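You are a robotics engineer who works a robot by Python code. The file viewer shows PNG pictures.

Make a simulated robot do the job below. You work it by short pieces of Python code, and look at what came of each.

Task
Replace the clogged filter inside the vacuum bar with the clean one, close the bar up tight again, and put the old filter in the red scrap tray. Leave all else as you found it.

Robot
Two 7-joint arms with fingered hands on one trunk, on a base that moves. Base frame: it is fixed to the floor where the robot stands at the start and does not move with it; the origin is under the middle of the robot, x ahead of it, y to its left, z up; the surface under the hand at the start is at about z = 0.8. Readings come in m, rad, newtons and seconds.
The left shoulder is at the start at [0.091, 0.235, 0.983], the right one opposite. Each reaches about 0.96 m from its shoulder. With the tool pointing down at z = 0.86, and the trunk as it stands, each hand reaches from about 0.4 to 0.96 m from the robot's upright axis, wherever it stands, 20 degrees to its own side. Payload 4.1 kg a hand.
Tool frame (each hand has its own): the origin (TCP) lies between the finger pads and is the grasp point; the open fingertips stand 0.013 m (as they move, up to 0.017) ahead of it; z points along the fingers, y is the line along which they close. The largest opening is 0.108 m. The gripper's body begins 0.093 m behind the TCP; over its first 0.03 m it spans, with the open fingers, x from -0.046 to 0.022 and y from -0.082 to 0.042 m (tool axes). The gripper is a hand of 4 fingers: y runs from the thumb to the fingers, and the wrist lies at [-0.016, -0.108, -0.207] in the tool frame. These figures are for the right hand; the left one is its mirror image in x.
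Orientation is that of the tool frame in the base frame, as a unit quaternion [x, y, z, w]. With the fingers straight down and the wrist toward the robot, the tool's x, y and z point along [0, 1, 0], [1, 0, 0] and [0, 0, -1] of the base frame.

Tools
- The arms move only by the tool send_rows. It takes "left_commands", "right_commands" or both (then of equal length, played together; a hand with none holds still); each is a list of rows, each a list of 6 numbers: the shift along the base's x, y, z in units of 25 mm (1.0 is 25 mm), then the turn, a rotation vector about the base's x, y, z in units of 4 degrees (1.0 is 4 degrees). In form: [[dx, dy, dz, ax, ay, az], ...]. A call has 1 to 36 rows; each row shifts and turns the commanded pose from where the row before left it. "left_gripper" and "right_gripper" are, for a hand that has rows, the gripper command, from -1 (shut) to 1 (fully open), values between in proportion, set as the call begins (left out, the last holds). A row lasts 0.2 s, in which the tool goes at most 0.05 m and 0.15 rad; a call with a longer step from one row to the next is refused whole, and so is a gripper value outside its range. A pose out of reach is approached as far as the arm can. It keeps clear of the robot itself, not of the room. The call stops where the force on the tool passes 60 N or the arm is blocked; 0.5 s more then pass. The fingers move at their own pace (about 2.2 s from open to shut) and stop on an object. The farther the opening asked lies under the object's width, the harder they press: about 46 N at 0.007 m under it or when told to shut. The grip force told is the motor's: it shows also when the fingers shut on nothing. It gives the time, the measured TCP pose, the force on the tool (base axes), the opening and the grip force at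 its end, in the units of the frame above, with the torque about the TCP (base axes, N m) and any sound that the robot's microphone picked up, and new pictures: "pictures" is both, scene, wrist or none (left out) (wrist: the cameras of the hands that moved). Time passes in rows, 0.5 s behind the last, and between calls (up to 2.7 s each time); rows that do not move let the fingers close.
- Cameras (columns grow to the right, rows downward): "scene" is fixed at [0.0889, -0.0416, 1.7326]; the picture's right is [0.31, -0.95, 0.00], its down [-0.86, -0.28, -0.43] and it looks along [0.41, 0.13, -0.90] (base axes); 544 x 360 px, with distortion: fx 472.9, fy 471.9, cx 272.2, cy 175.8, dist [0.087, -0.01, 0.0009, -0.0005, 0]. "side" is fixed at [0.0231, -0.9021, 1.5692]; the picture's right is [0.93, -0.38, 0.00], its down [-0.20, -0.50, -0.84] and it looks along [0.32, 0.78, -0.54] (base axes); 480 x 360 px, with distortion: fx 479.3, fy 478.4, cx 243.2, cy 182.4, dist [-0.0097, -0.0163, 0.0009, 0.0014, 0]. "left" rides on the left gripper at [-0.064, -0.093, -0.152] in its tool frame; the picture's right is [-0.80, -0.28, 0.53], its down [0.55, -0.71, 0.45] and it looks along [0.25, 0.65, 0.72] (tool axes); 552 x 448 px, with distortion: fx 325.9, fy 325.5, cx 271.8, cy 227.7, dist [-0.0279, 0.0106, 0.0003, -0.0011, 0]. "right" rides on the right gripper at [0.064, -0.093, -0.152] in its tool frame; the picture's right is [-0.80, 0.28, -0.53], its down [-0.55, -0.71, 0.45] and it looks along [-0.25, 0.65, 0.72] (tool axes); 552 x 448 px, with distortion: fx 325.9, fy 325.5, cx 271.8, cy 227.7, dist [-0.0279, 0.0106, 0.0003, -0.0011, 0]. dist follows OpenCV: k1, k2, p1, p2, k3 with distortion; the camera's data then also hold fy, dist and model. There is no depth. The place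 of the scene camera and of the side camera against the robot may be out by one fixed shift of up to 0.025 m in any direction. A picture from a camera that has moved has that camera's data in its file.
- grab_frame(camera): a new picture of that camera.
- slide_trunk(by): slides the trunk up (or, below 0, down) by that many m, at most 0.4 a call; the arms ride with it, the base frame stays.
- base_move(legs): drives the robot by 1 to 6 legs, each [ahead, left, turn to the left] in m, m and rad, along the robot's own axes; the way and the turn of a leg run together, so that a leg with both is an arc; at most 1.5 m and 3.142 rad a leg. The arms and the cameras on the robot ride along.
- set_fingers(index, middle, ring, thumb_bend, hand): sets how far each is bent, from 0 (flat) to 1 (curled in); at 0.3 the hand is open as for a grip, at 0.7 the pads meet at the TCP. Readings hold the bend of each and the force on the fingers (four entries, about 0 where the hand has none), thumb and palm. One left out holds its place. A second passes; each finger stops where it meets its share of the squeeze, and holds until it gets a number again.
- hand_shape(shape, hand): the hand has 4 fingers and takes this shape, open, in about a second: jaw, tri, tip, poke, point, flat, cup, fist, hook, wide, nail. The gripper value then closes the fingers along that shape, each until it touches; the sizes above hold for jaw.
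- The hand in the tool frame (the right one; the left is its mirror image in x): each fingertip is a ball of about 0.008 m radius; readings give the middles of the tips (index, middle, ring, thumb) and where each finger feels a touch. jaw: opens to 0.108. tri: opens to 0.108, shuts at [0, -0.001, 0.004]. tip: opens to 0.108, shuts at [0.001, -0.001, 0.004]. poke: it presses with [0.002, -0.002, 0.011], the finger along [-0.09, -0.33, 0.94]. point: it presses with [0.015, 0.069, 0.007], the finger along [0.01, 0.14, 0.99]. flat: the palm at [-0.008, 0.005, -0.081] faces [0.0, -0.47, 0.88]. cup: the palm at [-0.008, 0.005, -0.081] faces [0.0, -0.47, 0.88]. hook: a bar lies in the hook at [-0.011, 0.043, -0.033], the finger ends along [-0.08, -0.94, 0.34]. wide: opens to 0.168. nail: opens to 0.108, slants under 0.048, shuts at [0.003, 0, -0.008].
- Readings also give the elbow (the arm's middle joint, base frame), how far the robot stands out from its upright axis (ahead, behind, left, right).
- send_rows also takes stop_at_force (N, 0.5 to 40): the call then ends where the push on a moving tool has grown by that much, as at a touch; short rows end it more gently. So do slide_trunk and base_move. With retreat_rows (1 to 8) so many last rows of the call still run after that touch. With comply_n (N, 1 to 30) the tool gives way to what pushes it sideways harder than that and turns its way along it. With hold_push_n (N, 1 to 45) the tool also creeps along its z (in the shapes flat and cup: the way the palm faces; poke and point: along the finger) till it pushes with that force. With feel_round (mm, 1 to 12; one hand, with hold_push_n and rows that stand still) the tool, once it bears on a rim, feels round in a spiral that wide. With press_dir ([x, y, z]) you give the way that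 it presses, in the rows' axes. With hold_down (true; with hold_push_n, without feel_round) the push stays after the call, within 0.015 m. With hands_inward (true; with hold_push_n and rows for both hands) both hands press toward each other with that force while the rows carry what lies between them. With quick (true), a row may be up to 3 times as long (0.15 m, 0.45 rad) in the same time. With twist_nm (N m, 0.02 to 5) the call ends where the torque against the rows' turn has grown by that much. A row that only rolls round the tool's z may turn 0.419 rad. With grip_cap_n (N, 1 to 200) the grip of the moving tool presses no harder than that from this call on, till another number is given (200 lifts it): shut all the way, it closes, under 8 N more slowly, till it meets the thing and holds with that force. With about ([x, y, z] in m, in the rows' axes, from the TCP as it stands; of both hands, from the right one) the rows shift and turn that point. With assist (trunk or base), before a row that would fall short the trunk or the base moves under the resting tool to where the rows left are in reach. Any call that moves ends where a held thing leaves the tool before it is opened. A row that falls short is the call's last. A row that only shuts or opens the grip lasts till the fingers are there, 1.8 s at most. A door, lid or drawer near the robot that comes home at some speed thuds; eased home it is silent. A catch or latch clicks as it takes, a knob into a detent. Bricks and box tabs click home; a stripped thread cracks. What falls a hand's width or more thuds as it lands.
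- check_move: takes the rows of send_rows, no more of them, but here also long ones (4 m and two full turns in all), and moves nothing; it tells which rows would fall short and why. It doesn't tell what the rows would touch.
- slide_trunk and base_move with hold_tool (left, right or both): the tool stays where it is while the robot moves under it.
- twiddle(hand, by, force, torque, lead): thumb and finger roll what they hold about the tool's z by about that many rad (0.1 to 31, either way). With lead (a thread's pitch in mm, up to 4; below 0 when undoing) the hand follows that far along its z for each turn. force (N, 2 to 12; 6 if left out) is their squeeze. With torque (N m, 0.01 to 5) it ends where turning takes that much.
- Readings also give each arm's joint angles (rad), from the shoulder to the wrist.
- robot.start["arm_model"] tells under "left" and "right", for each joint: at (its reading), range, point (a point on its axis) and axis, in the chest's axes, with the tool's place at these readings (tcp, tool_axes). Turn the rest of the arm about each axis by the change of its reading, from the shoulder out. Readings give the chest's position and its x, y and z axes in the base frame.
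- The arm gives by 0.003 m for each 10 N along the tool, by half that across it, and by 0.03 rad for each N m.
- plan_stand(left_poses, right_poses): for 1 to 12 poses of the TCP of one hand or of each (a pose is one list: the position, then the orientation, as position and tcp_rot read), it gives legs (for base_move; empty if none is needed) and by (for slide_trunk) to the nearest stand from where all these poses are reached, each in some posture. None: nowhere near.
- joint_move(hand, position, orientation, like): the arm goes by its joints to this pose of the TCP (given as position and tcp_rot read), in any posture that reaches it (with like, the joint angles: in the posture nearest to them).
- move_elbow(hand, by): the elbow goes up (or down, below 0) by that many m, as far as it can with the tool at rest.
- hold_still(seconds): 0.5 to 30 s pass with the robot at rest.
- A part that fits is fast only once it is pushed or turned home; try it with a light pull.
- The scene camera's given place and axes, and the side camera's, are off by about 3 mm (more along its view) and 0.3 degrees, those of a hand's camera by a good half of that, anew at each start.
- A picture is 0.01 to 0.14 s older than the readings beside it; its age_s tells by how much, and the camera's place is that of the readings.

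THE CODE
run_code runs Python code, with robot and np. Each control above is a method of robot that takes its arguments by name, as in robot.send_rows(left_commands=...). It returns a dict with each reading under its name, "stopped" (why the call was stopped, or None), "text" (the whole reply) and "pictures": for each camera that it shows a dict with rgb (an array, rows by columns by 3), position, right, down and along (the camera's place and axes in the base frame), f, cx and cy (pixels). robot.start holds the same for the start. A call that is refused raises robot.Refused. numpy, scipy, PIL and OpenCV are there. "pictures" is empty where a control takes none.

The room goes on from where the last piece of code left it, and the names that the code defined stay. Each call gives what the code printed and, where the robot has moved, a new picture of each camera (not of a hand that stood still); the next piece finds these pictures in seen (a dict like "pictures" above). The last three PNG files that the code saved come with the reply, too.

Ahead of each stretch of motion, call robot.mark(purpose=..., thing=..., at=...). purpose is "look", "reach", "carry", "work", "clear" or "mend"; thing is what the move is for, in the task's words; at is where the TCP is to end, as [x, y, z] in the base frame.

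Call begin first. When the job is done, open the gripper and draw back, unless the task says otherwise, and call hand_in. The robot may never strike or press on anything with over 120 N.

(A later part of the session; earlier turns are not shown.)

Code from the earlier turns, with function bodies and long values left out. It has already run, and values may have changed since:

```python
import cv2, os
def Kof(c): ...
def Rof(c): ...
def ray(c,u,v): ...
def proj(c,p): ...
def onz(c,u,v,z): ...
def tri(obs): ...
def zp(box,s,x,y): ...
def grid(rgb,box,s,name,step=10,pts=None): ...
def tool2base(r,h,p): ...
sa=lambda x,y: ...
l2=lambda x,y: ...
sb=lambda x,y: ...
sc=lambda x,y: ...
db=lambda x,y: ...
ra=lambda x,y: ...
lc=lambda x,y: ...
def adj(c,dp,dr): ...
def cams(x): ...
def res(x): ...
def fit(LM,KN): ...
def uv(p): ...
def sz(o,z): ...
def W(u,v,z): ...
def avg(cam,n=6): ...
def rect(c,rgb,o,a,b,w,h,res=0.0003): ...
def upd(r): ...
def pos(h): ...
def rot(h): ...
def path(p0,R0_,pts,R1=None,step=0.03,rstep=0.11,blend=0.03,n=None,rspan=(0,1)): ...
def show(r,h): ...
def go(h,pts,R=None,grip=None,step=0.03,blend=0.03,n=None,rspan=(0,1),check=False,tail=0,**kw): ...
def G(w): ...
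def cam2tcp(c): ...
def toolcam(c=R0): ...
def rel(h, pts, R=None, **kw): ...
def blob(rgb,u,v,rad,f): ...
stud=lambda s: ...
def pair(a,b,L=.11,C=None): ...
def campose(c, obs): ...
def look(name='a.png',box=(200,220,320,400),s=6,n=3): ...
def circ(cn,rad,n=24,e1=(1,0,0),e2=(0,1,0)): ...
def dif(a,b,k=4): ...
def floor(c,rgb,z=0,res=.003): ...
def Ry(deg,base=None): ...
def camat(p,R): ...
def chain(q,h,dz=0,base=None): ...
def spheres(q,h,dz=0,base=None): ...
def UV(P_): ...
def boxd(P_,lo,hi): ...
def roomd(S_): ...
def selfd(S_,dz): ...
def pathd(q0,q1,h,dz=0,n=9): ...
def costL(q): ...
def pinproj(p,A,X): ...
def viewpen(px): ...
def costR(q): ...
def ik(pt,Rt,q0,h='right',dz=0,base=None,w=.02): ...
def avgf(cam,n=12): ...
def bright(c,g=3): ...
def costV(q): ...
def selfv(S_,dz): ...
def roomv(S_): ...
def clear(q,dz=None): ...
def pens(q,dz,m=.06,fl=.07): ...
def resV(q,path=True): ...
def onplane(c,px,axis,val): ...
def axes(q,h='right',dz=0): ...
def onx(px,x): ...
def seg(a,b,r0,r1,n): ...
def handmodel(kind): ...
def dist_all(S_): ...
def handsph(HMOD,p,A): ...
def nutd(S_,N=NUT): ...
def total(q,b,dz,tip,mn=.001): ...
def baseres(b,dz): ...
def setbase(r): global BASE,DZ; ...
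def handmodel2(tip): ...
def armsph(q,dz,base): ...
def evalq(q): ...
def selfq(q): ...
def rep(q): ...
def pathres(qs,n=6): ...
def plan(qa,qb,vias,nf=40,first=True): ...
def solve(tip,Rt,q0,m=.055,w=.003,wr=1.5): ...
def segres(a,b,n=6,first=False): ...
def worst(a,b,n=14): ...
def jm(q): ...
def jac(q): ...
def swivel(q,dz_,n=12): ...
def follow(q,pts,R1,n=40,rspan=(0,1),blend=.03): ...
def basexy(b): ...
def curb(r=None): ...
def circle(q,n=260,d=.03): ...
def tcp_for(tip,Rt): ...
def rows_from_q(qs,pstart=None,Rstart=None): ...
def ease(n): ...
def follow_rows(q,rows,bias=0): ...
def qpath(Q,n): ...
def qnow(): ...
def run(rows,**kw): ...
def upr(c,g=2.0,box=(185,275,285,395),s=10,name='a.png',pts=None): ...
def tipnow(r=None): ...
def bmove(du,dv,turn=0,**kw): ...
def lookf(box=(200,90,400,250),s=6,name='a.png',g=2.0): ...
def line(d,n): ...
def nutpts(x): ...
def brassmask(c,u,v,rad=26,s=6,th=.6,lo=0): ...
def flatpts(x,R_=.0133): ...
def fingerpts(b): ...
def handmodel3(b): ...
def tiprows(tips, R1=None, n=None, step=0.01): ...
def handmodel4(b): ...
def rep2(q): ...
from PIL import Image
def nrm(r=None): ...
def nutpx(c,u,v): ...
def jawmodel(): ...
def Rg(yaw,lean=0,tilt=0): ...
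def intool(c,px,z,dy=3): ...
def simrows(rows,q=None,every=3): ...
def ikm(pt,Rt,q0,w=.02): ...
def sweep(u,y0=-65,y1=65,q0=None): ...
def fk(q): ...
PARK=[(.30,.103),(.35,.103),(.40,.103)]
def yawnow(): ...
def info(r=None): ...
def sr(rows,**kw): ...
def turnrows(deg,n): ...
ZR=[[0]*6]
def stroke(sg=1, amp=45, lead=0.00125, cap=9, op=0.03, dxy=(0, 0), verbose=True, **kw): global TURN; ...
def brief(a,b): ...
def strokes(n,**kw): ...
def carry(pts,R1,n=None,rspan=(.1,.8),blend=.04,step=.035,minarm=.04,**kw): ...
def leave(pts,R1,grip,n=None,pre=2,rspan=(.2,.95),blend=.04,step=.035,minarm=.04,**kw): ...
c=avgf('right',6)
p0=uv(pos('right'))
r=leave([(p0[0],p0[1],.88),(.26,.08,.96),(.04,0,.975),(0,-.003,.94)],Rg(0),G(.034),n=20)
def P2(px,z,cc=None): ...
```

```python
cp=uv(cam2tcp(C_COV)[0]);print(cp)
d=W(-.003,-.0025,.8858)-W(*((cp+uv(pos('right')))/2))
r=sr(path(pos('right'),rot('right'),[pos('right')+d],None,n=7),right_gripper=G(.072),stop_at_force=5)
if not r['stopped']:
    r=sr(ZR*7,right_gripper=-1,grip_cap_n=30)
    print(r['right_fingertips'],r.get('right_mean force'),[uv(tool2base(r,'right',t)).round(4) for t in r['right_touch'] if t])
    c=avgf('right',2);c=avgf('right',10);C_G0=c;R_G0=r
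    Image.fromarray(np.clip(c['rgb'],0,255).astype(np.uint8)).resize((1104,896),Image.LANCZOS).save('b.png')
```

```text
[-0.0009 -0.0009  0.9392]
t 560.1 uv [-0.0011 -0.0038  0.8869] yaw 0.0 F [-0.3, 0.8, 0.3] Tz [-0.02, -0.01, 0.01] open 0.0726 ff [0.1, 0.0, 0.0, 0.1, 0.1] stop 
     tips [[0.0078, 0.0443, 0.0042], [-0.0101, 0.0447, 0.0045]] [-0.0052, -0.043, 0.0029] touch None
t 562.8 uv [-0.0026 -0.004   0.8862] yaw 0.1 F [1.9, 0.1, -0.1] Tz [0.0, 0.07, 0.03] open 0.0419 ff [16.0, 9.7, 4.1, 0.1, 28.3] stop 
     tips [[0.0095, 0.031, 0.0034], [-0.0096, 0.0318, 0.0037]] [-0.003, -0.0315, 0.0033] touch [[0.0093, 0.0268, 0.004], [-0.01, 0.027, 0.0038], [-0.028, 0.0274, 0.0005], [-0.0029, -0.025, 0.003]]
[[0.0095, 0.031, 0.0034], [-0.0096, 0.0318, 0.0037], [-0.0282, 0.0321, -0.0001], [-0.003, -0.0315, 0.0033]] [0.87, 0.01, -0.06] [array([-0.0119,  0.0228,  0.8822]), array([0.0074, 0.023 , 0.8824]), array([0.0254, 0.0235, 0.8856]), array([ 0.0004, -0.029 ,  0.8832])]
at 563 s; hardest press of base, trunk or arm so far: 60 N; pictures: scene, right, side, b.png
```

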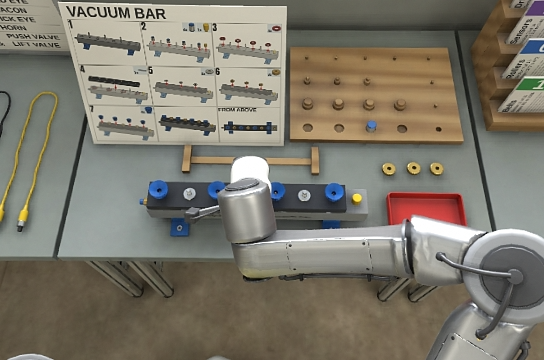

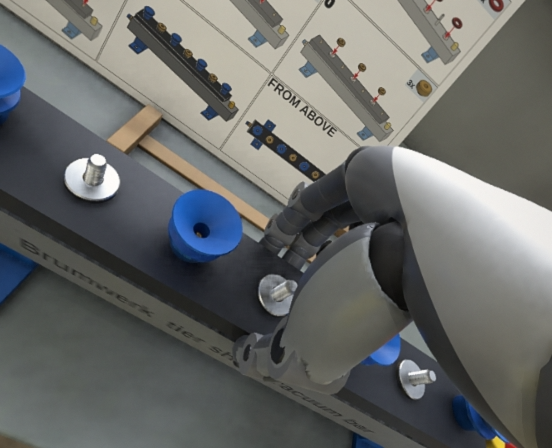

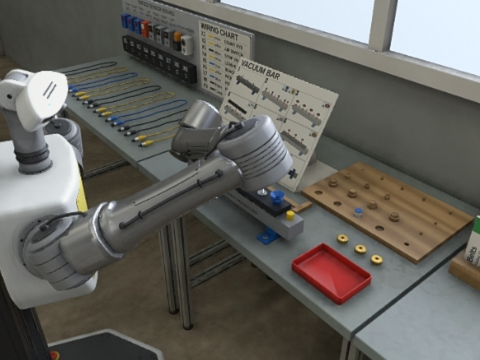

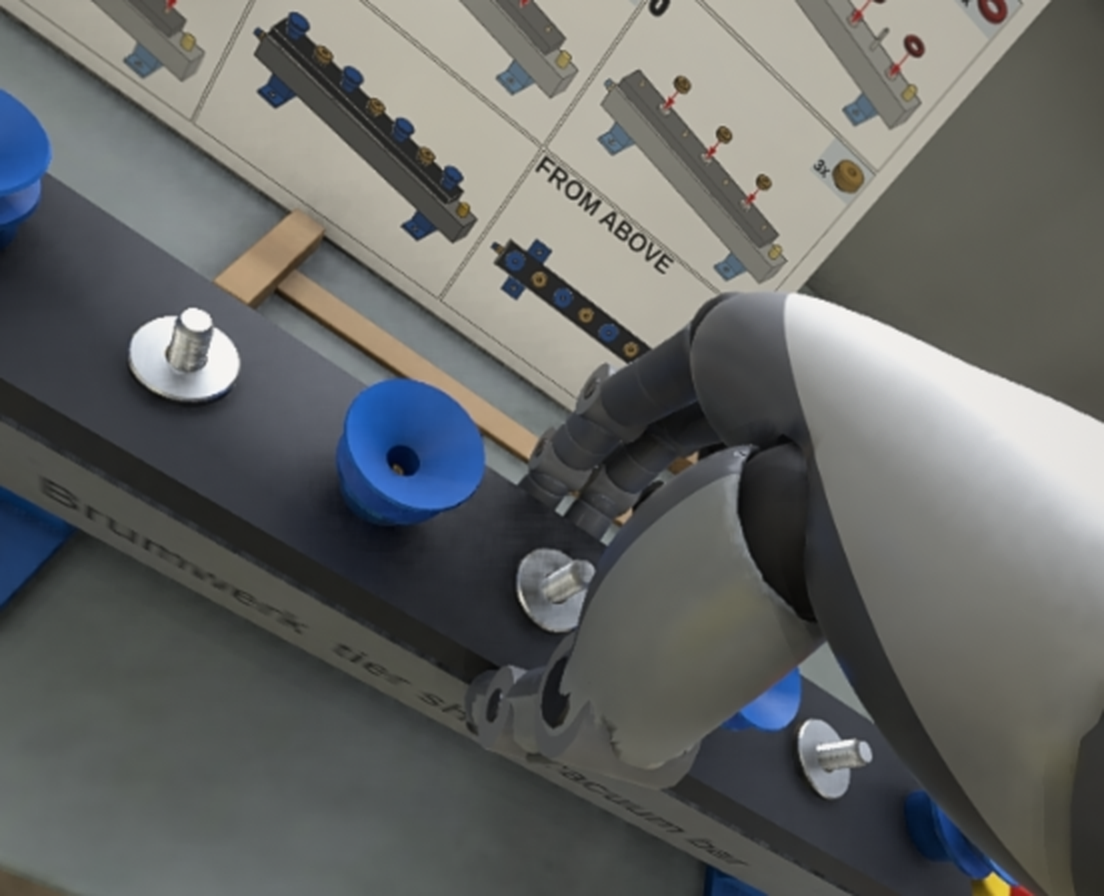

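```python
robot.mark(purpose='carry',thing='cover of the vacuum bar',at=list(W(-.003,.110,.827)))
r=sr(line((0,0,.006),4)+ZR*2,stop_at_force=16)
print(r.get('right_mean force'))
c=avgf('right',2);c=avgf('right',10);C_G1=c
Image.fromarray(np.clip(c['rgb'],0,255).astype(np.uint8)).resize((1104,896),Image.LANCZOS).save('b.png')
cd=avgf('side',6);grid(cd['rgb'],(170,130,320,250),7,'a.png',20)
```

```text
t 564.5 uv [-0.0002 -0.0038  0.8906] yaw 0.0 F [-0.7, -0.4, -4.1] Tz [0.03, 0.01, 0.01] open 0.0406 ff [15.2, 9.1, 4.4, 0.0, 28.6] stop 
     tips [[0.0091, 0.0301, 0.0044], [-0.0103, 0.0313, 0.0042]] [-0.003, -0.0315, 0.0033] touch [[0.0092, 0.0266, 0.0038], [-0.0098, 0.0252, 0.0045], [-0.0271, 0.026, 0.0003], [-0.003, -0.0262, 0.0034]]
[0.08, 0.03, -4.44]
at 565 s; hardest press of base, trunk or arm so far: 60 N; pictures: scene, right, side, b.png, a.png
```

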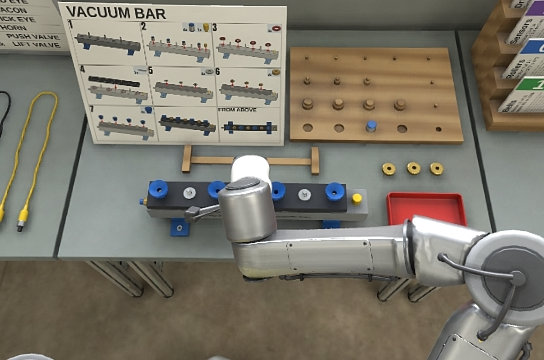

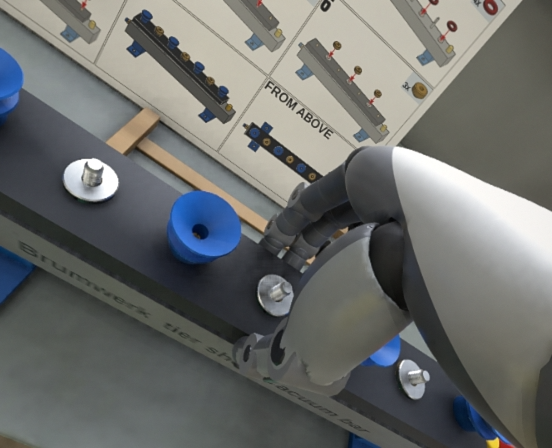

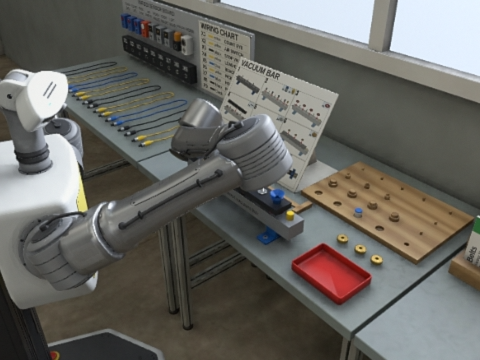

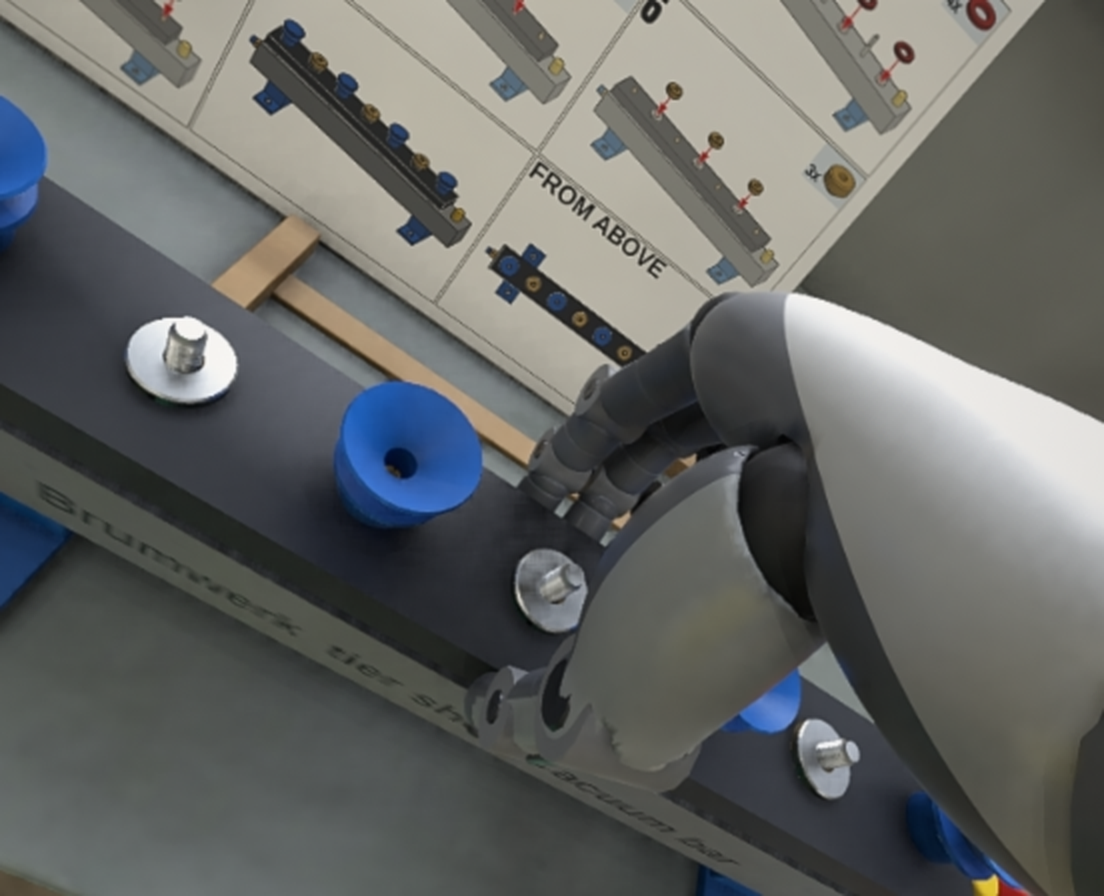

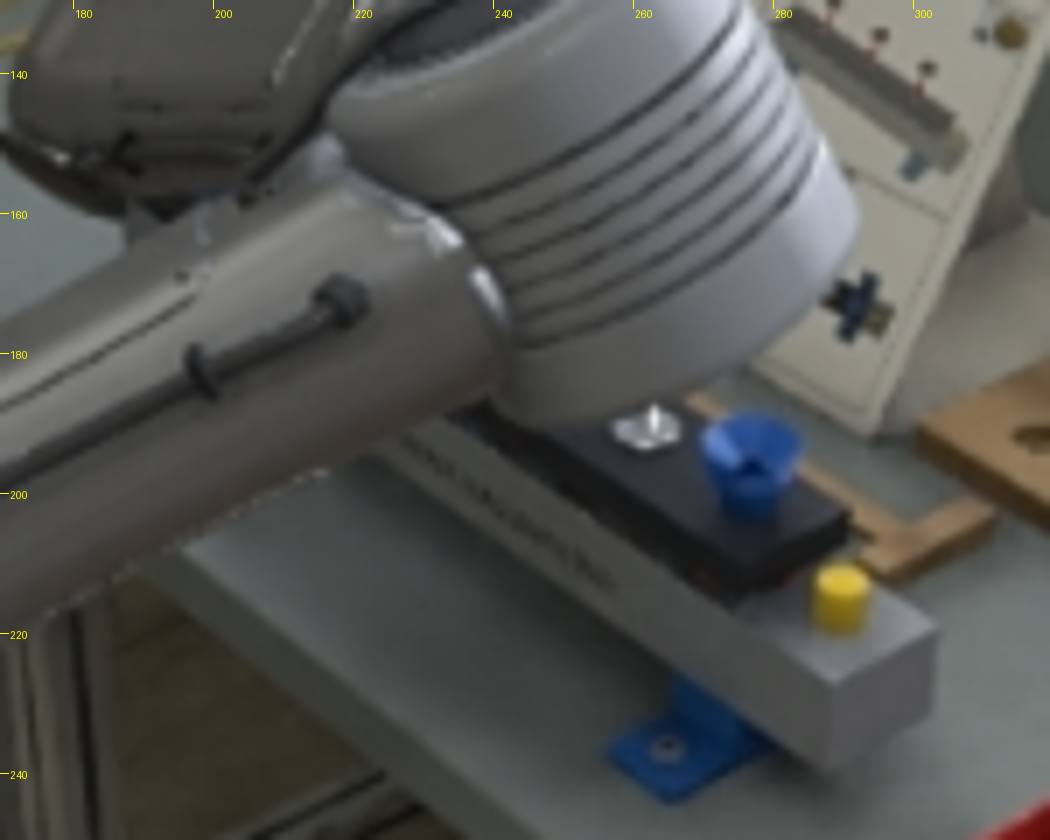

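```python
r=sr(line((0,0,.042),12)+ZR*2,stop_at_force=7)
print(r.get('right_mean force'))
c=avgf('right',2);c=avgf('right',10);C_G2=c;R_G2=r
Image.fromarray(np.clip(c['rgb'],0,255).astype(np.uint8)).resize((1104,896),Image.LANCZOS).save('b.png')
cd=avgf('side',6);grid(cd['rgb'],(170,130,320,250),7,'a.png',20)
```

```text
t 567.8 uv [-0.0007 -0.0016  0.9339] yaw 0.0 F [-0.4, 1.2, -4.7] Tz [0.03, 0.0, 0.0] open 0.0407 ff [15.2, 9.0, 4.3, 0.0, 28.5] stop 
     tips [[0.0091, 0.0301, 0.0044], [-0.0103, 0.0313, 0.0042]] [-0.003, -0.0315, 0.0033] touch [[0.0091, 0.0255, 0.0038], [-0.0103, 0.0258, 0.0042], [-0.0263, 0.026, -0.0001], [-0.0024, -0.0263, 0.0033]]
[-0.15, -0.12, -4.91]
at 568 s; hardest press of base, trunk or arm so far: 60 N; pictures: scene, right, side, b.png, a.png
```

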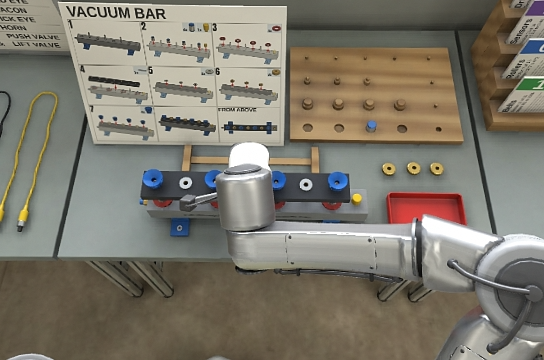

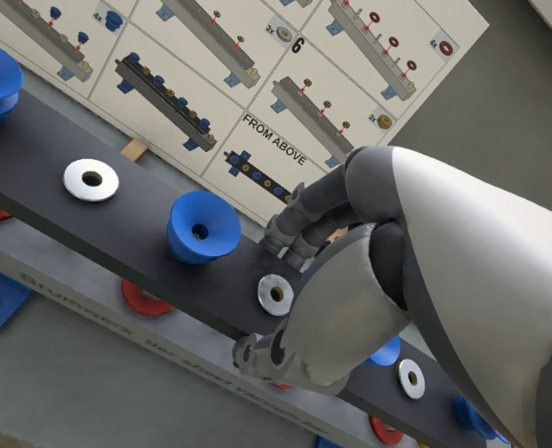

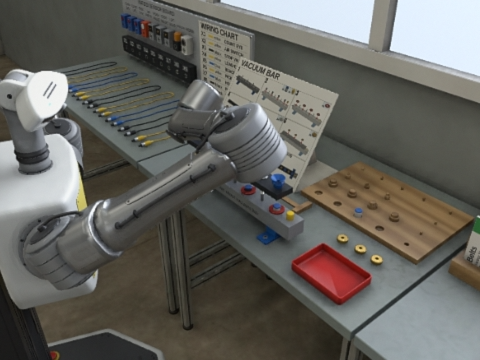

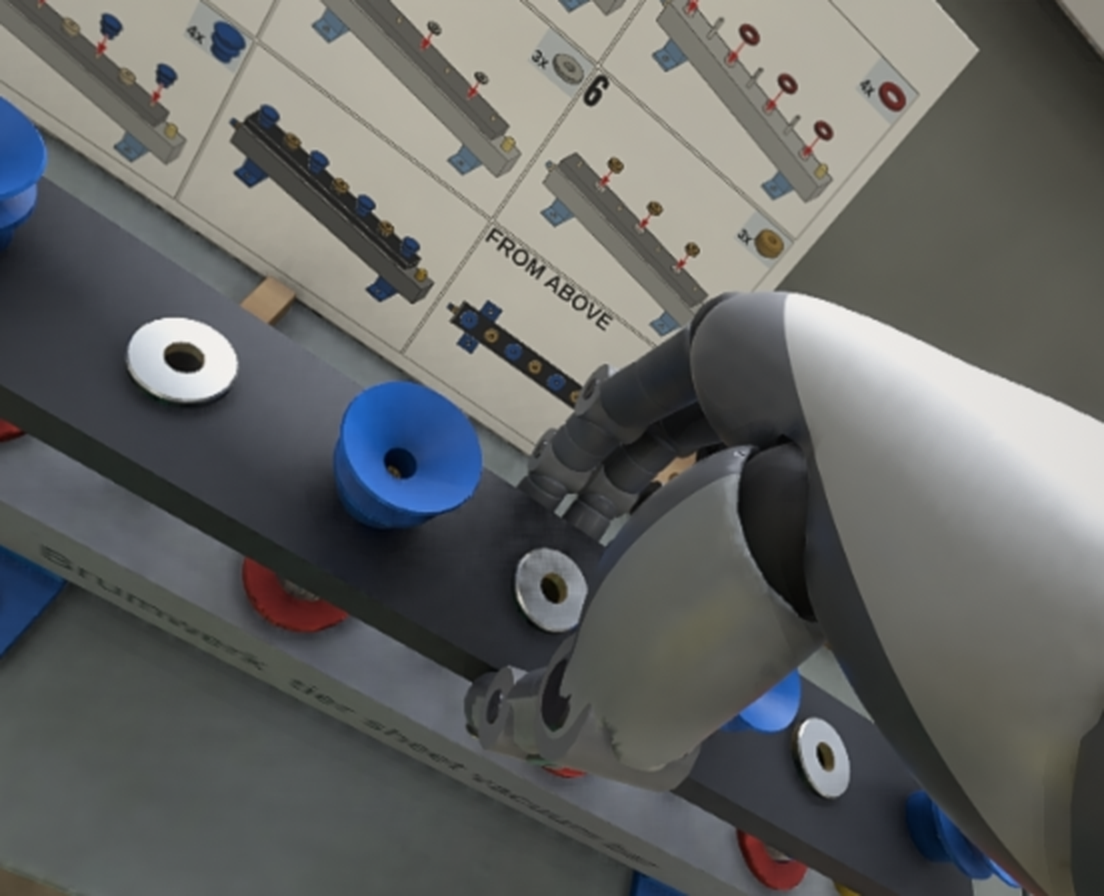

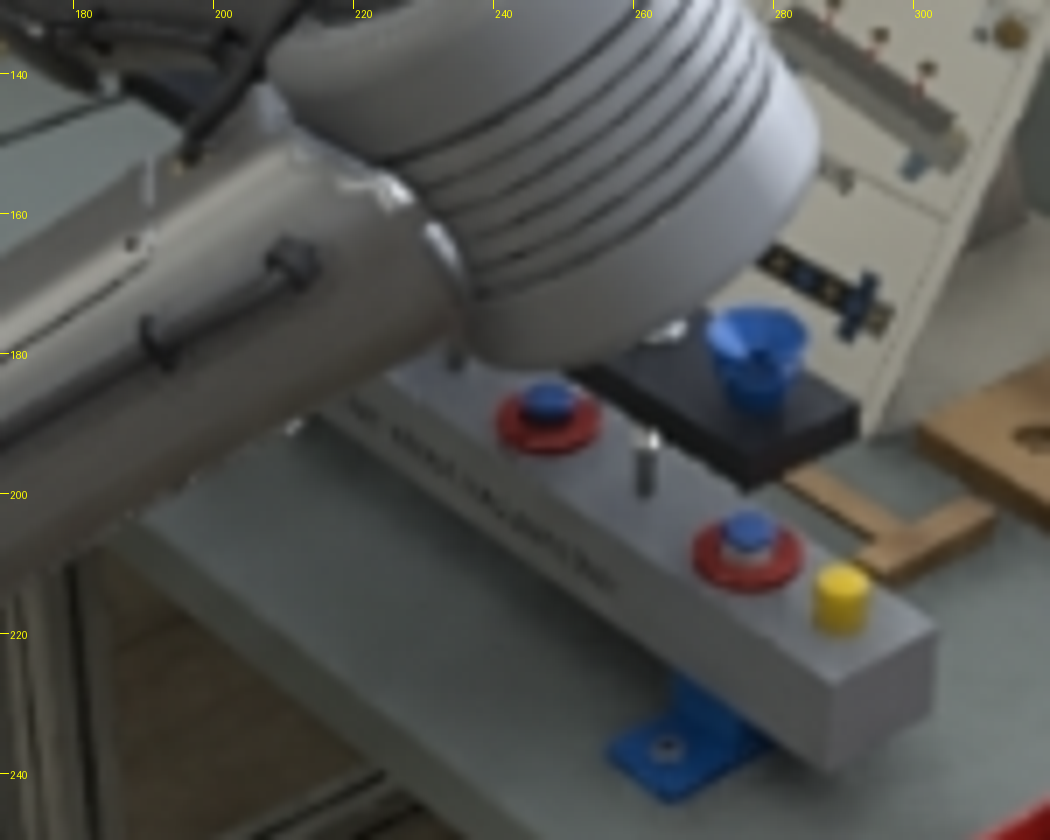

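```python
r=carry([(-.002,.05,.94),(-.002,.110,.93),(-.002,.110,.842)],None,n=16,blend=.025)
if r and not r['stopped']:
    r=sr(line((0,0,-.022),11),stop_at_force=4)
    r=upd(robot.hold_still(seconds=.5));info(r);print(r.get('right_mean force'))
    c=avgf('right',10);C_G3=c
    Image.fromarray(np.clip(c['rgb'],0,255).astype(np.uint8)).resize((1104,896),Image.LANCZOS).save('b.png')
    cd=avgf('side',6);grid(cd['rgb'],(170,130,320,250),7,'a.png',20)
```

```text
t 571.5 uv [-0.0034  0.1073  0.8417] yaw 0.0 F [-0.1, 0.6, -5.4] Tz [-0.01, 0.01, -0.02] open 0.0407 ff [15.3, 8.7, 4.3, 0.0, 28.4] stop 
     tips [[0.0091, 0.0301, 0.0044], [-0.0103, 0.0313, 0.0042]] [-0.003, -0.0315, 0.0033] touch [[0.0086, 0.0262, 0.0039], [-0.0107, 0.0263, 0.0047], [-0.0267, 0.0265, 0.0006], [-0.0027, -0.0257, 0.0036]]
     elbow [ 0.3  -0.18  1.12] [ 1.88  0.54 -1.65  1.86  1.14 -1.08  1.57]
t 574.1 uv [-0.0023  0.1084  0.8259] yaw 0.0 F [0.4, 0.7, -2.3] Tz [0.0, 0.08, -0.03] open 0.0403 ff [15.5, 8.4, 4.4, 0.0, 28.4] stop stopped in row 11 (right hand): the force on the tool changed by as mu
     tips [[0.0091, 0.0301, 0.0044], [-0.0091, 0.031, 0.0057]] [-0.003, -0.0315, 0.0033] touch [[0.0091, 0.0254, 0.0033], [-0.0099, 0.0258, 0.0054], [-0.0273, 0.0261, -0.001], [-0.0028, -0.0268, 0.0026]]
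t 574.6 uv [-0.0023  0.1084  0.8259] yaw 0.0 F [0.5, 0.1, -3.0] Tz [0.01, 0.02, 0.0] open 0.0405 ff [15.6, 8.5, 4.5, 0.0, 28.7] stop 
     tips [[0.0091, 0.0301, 0.0044], [-0.0091, 0.031, 0.0057]] [-0.003, -0.0315, 0.0033] touch [[0.0088, 0.0259, 0.0041], [-0.0101, 0.0262, 0.0044], [-0.0269, 0.0255, 0.0], [-0.0029, -0.0265, 0.0031]]
[-0.3, 0.79, -2.19]
at 575 s; hardest press of base, trunk or arm so far: 60 N; pictures: scene, right, side, b.png, a.png
```

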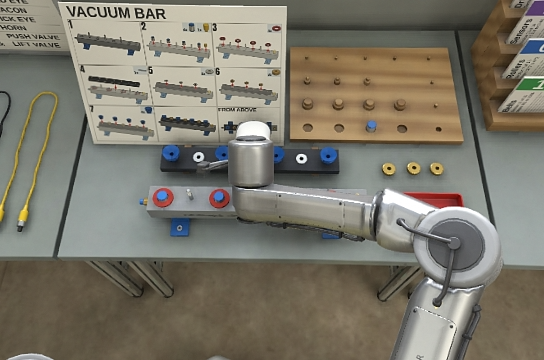

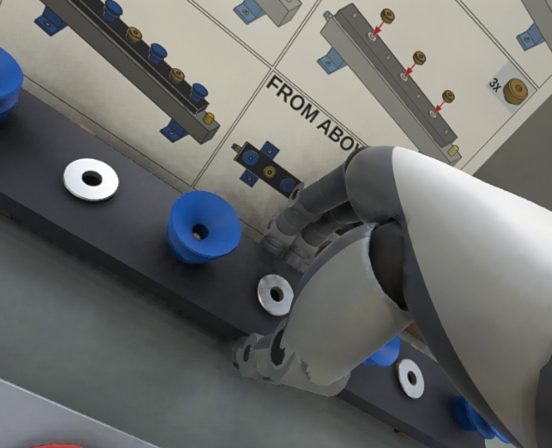

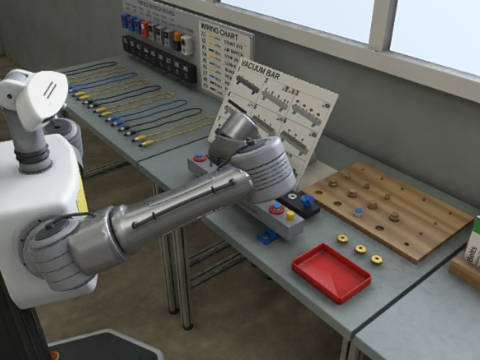

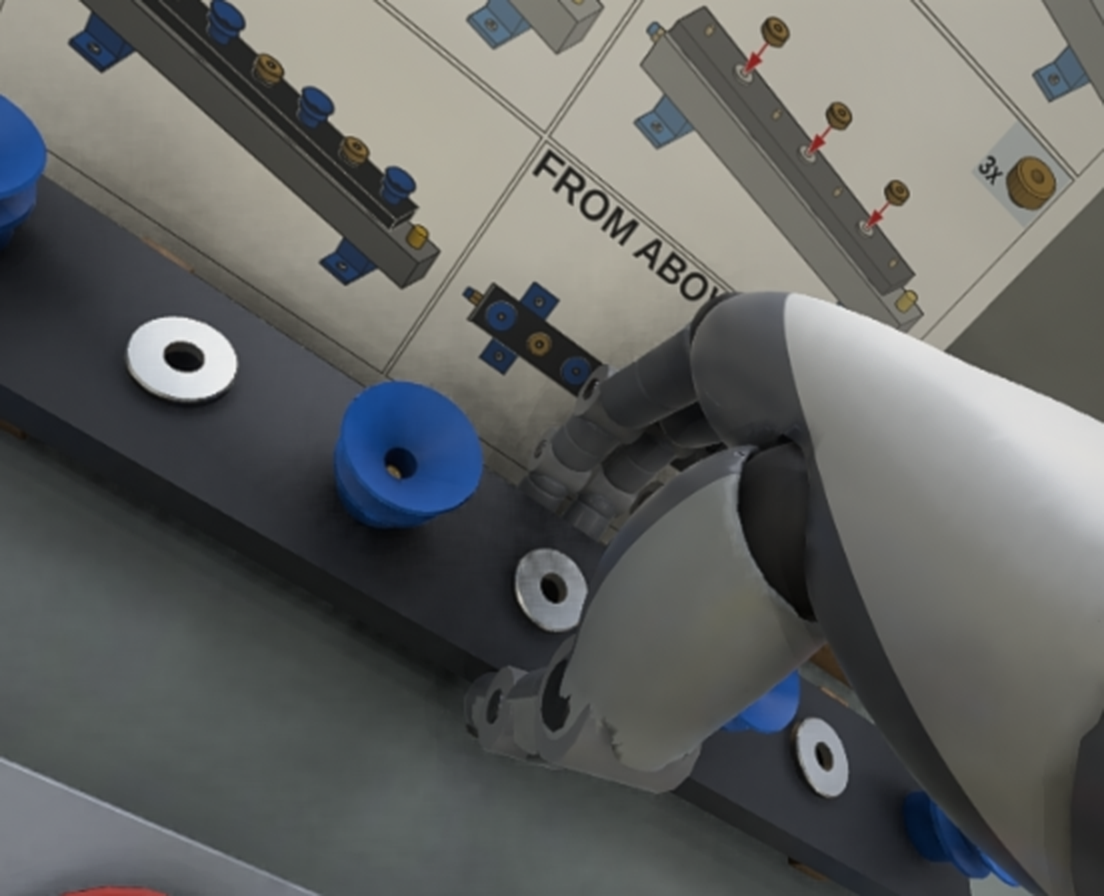

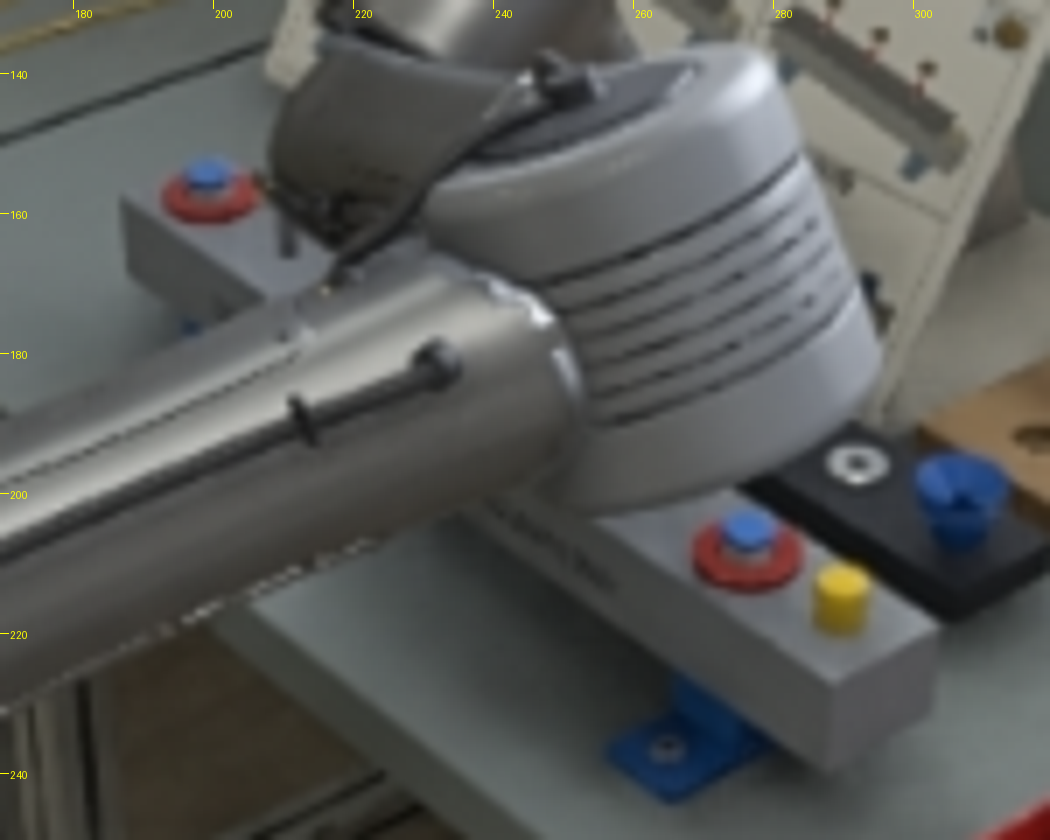

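```python
robot.mark(purpose='clear',thing='cover of the vacuum bar',at=list(W(-.002,.108,.93)))
r=sr(line((0,0,-.0007),1)+ZR*4,right_gripper=G(.060))
COVP=uv(pos('right'))
c=avgf('right',2);c=avgf('right',8);C_G4=c
if max(r['right_finger forces'])<1:
    robot.mark(purpose='reach',thing='clogged filter',at=list(W(.055,-.003,.89)))
    r=carry([(COVP[0],COVP[1],.93),(.02,.06,.955),(.055,-.003,.935)],None,n=12,blend=.04)
    c=avgf('right',2);c=avgf('right',10);C_F0=c
    Image.fromarray(np.clip(c['rgb'],0,255).astype(np.uint8)).resize((1104,896),Image.LANCZOS).save('b.png')
    grid(c['rgb'],(185,275,275,365),10,'a.png',10)
```

```text
t 576.6 uv [-0.0021  0.1089  0.8254] yaw 0.0 F [-0.6, -0.6, -0.3] Tz [-0.01, 0.01, 0.03] open 0.0609 ff [0.0, 0.0, 0.0, 0.0, 0.1] stop 
     tips [[0.0095, 0.0371, 0.0055], [-0.0088, 0.0376, 0.0048]] [-0.0041, -0.0378, 0.0036] touch None
t 579.4 uv [ 0.054  -0.0037  0.9329] yaw 0.0 F [0.0, -0.1, -0.1] Tz [0.01, 0.02, -0.05] open 0.0611 ff [0.0, 0.0, 0.1, 0.0, 0.1] stop 
     tips [[0.0095, 0.0371, 0.0055], [-0.0088, 0.0376, 0.0048]] [-0.0041, -0.0378, 0.0036] touch None
     elbow [ 0.37 -0.26  1.2 ] [ 2.01  0.86 -1.53  2.24  1.3  -1.18  1.6 ]
at 579 s; hardest press of base, trunk or arm so far: 60 N; pictures: scene, right, side, b.png, a.png
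```

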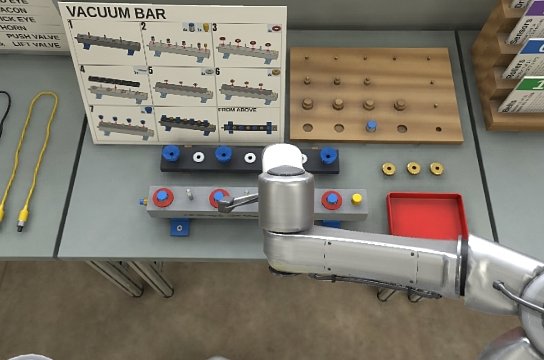

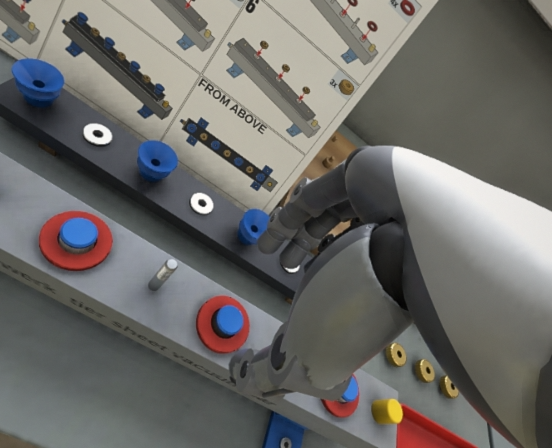

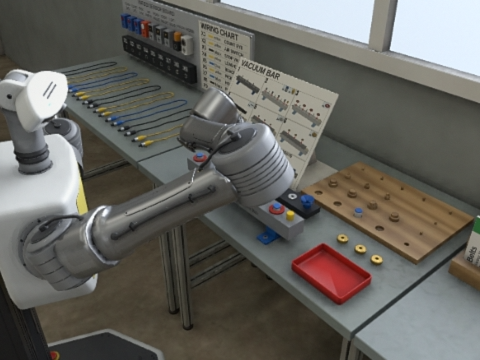

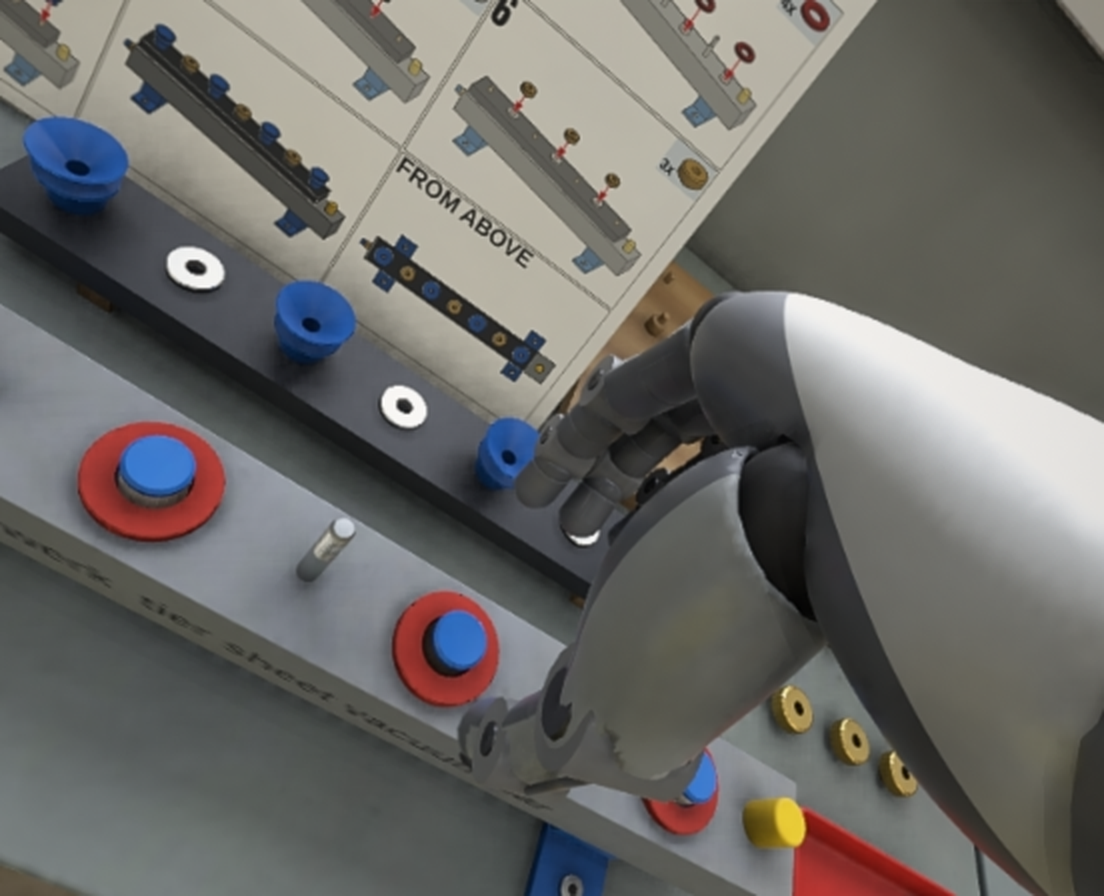

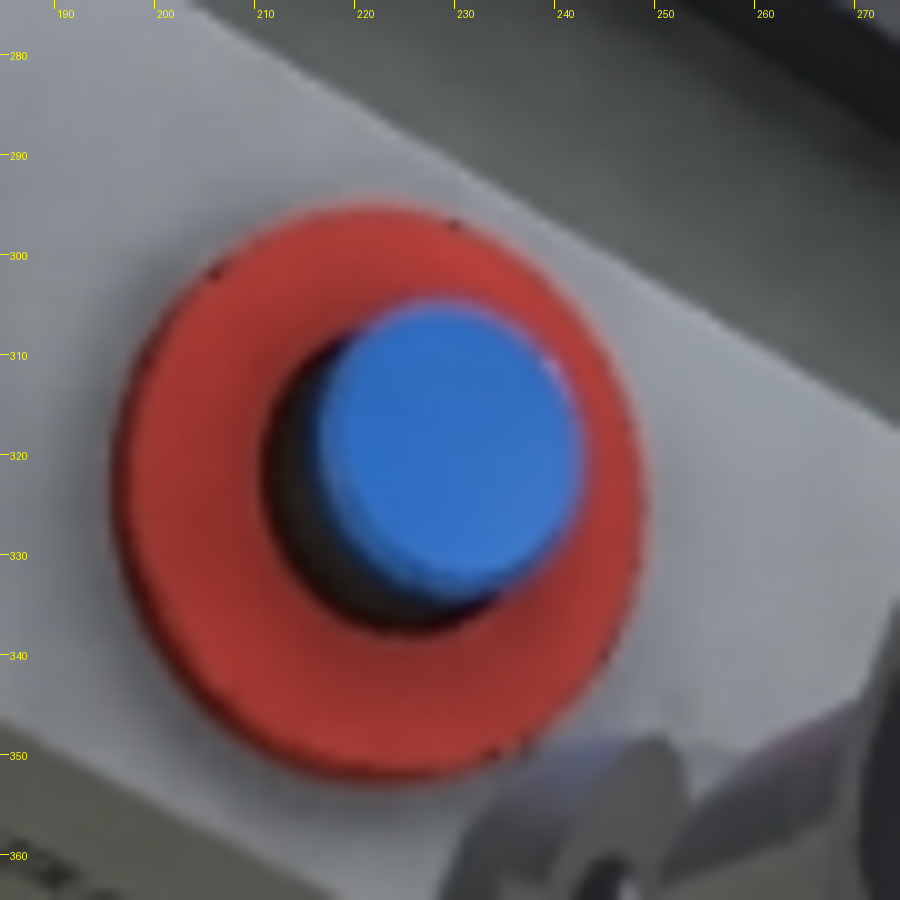

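```python
grid(bright(c,1.3),(30,200,130,280),8,'a.png',10)
im1=Image.open('a.png').copy()
grid(bright(c,1.3),(310,365,410,435),8,'a.png',10);im2=Image.open('a.png').copy()
cd=avgf('side',16);grid(cd['rgb'],(185,145,225,170),20,'a.png',10);im3=Image.open('a.png').copy()
cs=avgf('scene',16);grid(cs['rgb'],(145,180,245,215),8,'a.png',10);im4=Image.open('a.png').copy()
im=Image.new('RGB',(1600,1200));im.paste(im1,(0,0));im.paste(im2,(800,0));im.paste(im3,(0,650));im.paste(im4,(800,650));im.save('a.png')
for z in(.880,.884,.888): print(z,P2((229.8,318.3),z),P2((79,232.5),z))
for z in(.872,.876,.878): print(z,P2((222.5,323.7),z),P2((76,240),z))
print('stud',P2((171.7,263.7),.907),P2((154,285),.872))
def circ(c,u,v,z,r,n=24): return proj(c,[W(u+r*np.cos(a),v+r*np.sin(a),z) for a in np.linspace(0,2*np.pi,n,endpoint=False)])+[0,3]
```

```text
0.88 [ 0.0538 -0.0018  0.88  ] [-0.0563 -0.003   0.88  ]
0.884 [ 0.0525 -0.0037  0.884 ] [-0.0554 -0.0048  0.884 ]
0.888 [ 0.0512 -0.0055  0.888 ] [-0.0545 -0.0067  0.888 ]
0.872 [ 0.0529 -0.0043  0.872 ] [-0.0563 -0.0045  0.872 ]
0.876 [ 0.0517 -0.006   0.876 ] [-0.0555 -0.0063  0.876 ]
0.878 [ 0.0511 -0.0069  0.878 ] [-0.055  -0.0072  0.878 ]
stud [-0.0009 -0.0031  0.907 ] [-0.0012 -0.0046  0.872 ]
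at 579 s; hardest press of base, trunk or arm so far: 60 N; pictures: a.png
```

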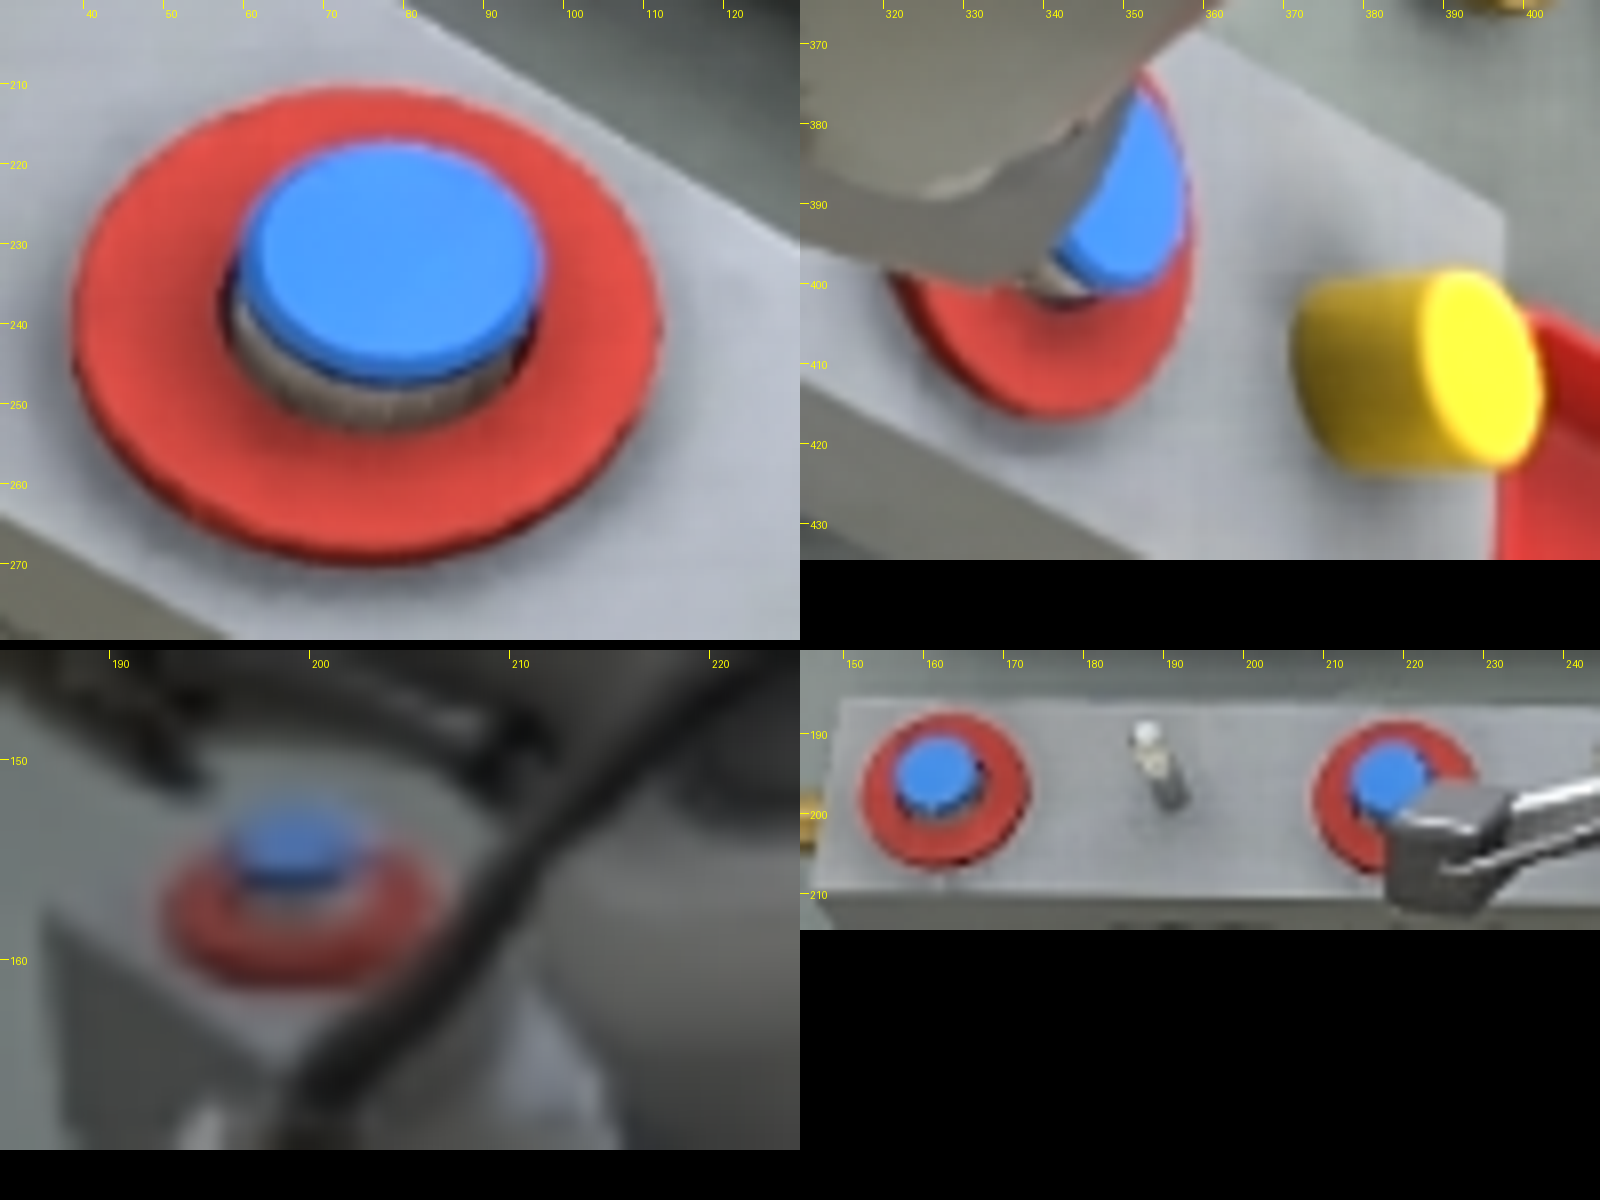

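```python
def edgefit(c,mask,u,v,z,r,side=None):
    # fit a horizontal circle to the outline of a mask
    cn=max(cv2.findContours(mask.astype(np.uint8),cv2.RETR_EXTERNAL,cv2.CHAIN_APPROX_NONE)[0],key=len)[:,0,:].astype(float)
    return cn
pts=np.vstack([circ(c,.0538,-.0022,.8805,.0098),circ(c,.0538,-.0030,.8705,.0205),circ(c,.0538,-.0030,.8705,.011)])
grid(c['rgb'],(185,275,275,365),10,'a.png',10,pts)
pts=np.vstack([circ(c,-.0562,-.003,.8805,.0098),circ(c,-.0565,-.0038,.8705,.0205),circ(c,-.0565,-.0038,.8705,.011)])
grid(c['rgb'],(30,200,130,280),10,'b.png',10,pts)
print(uv(cam2tcp(c)[0]),uv(pos('right')))
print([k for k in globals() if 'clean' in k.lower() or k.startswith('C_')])
```

```text
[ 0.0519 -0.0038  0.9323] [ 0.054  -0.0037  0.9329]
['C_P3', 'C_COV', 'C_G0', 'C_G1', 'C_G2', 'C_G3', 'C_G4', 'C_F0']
at 579 s; hardest press of base, trunk or arm so far: 60 N; pictures: a.png, b.png
```

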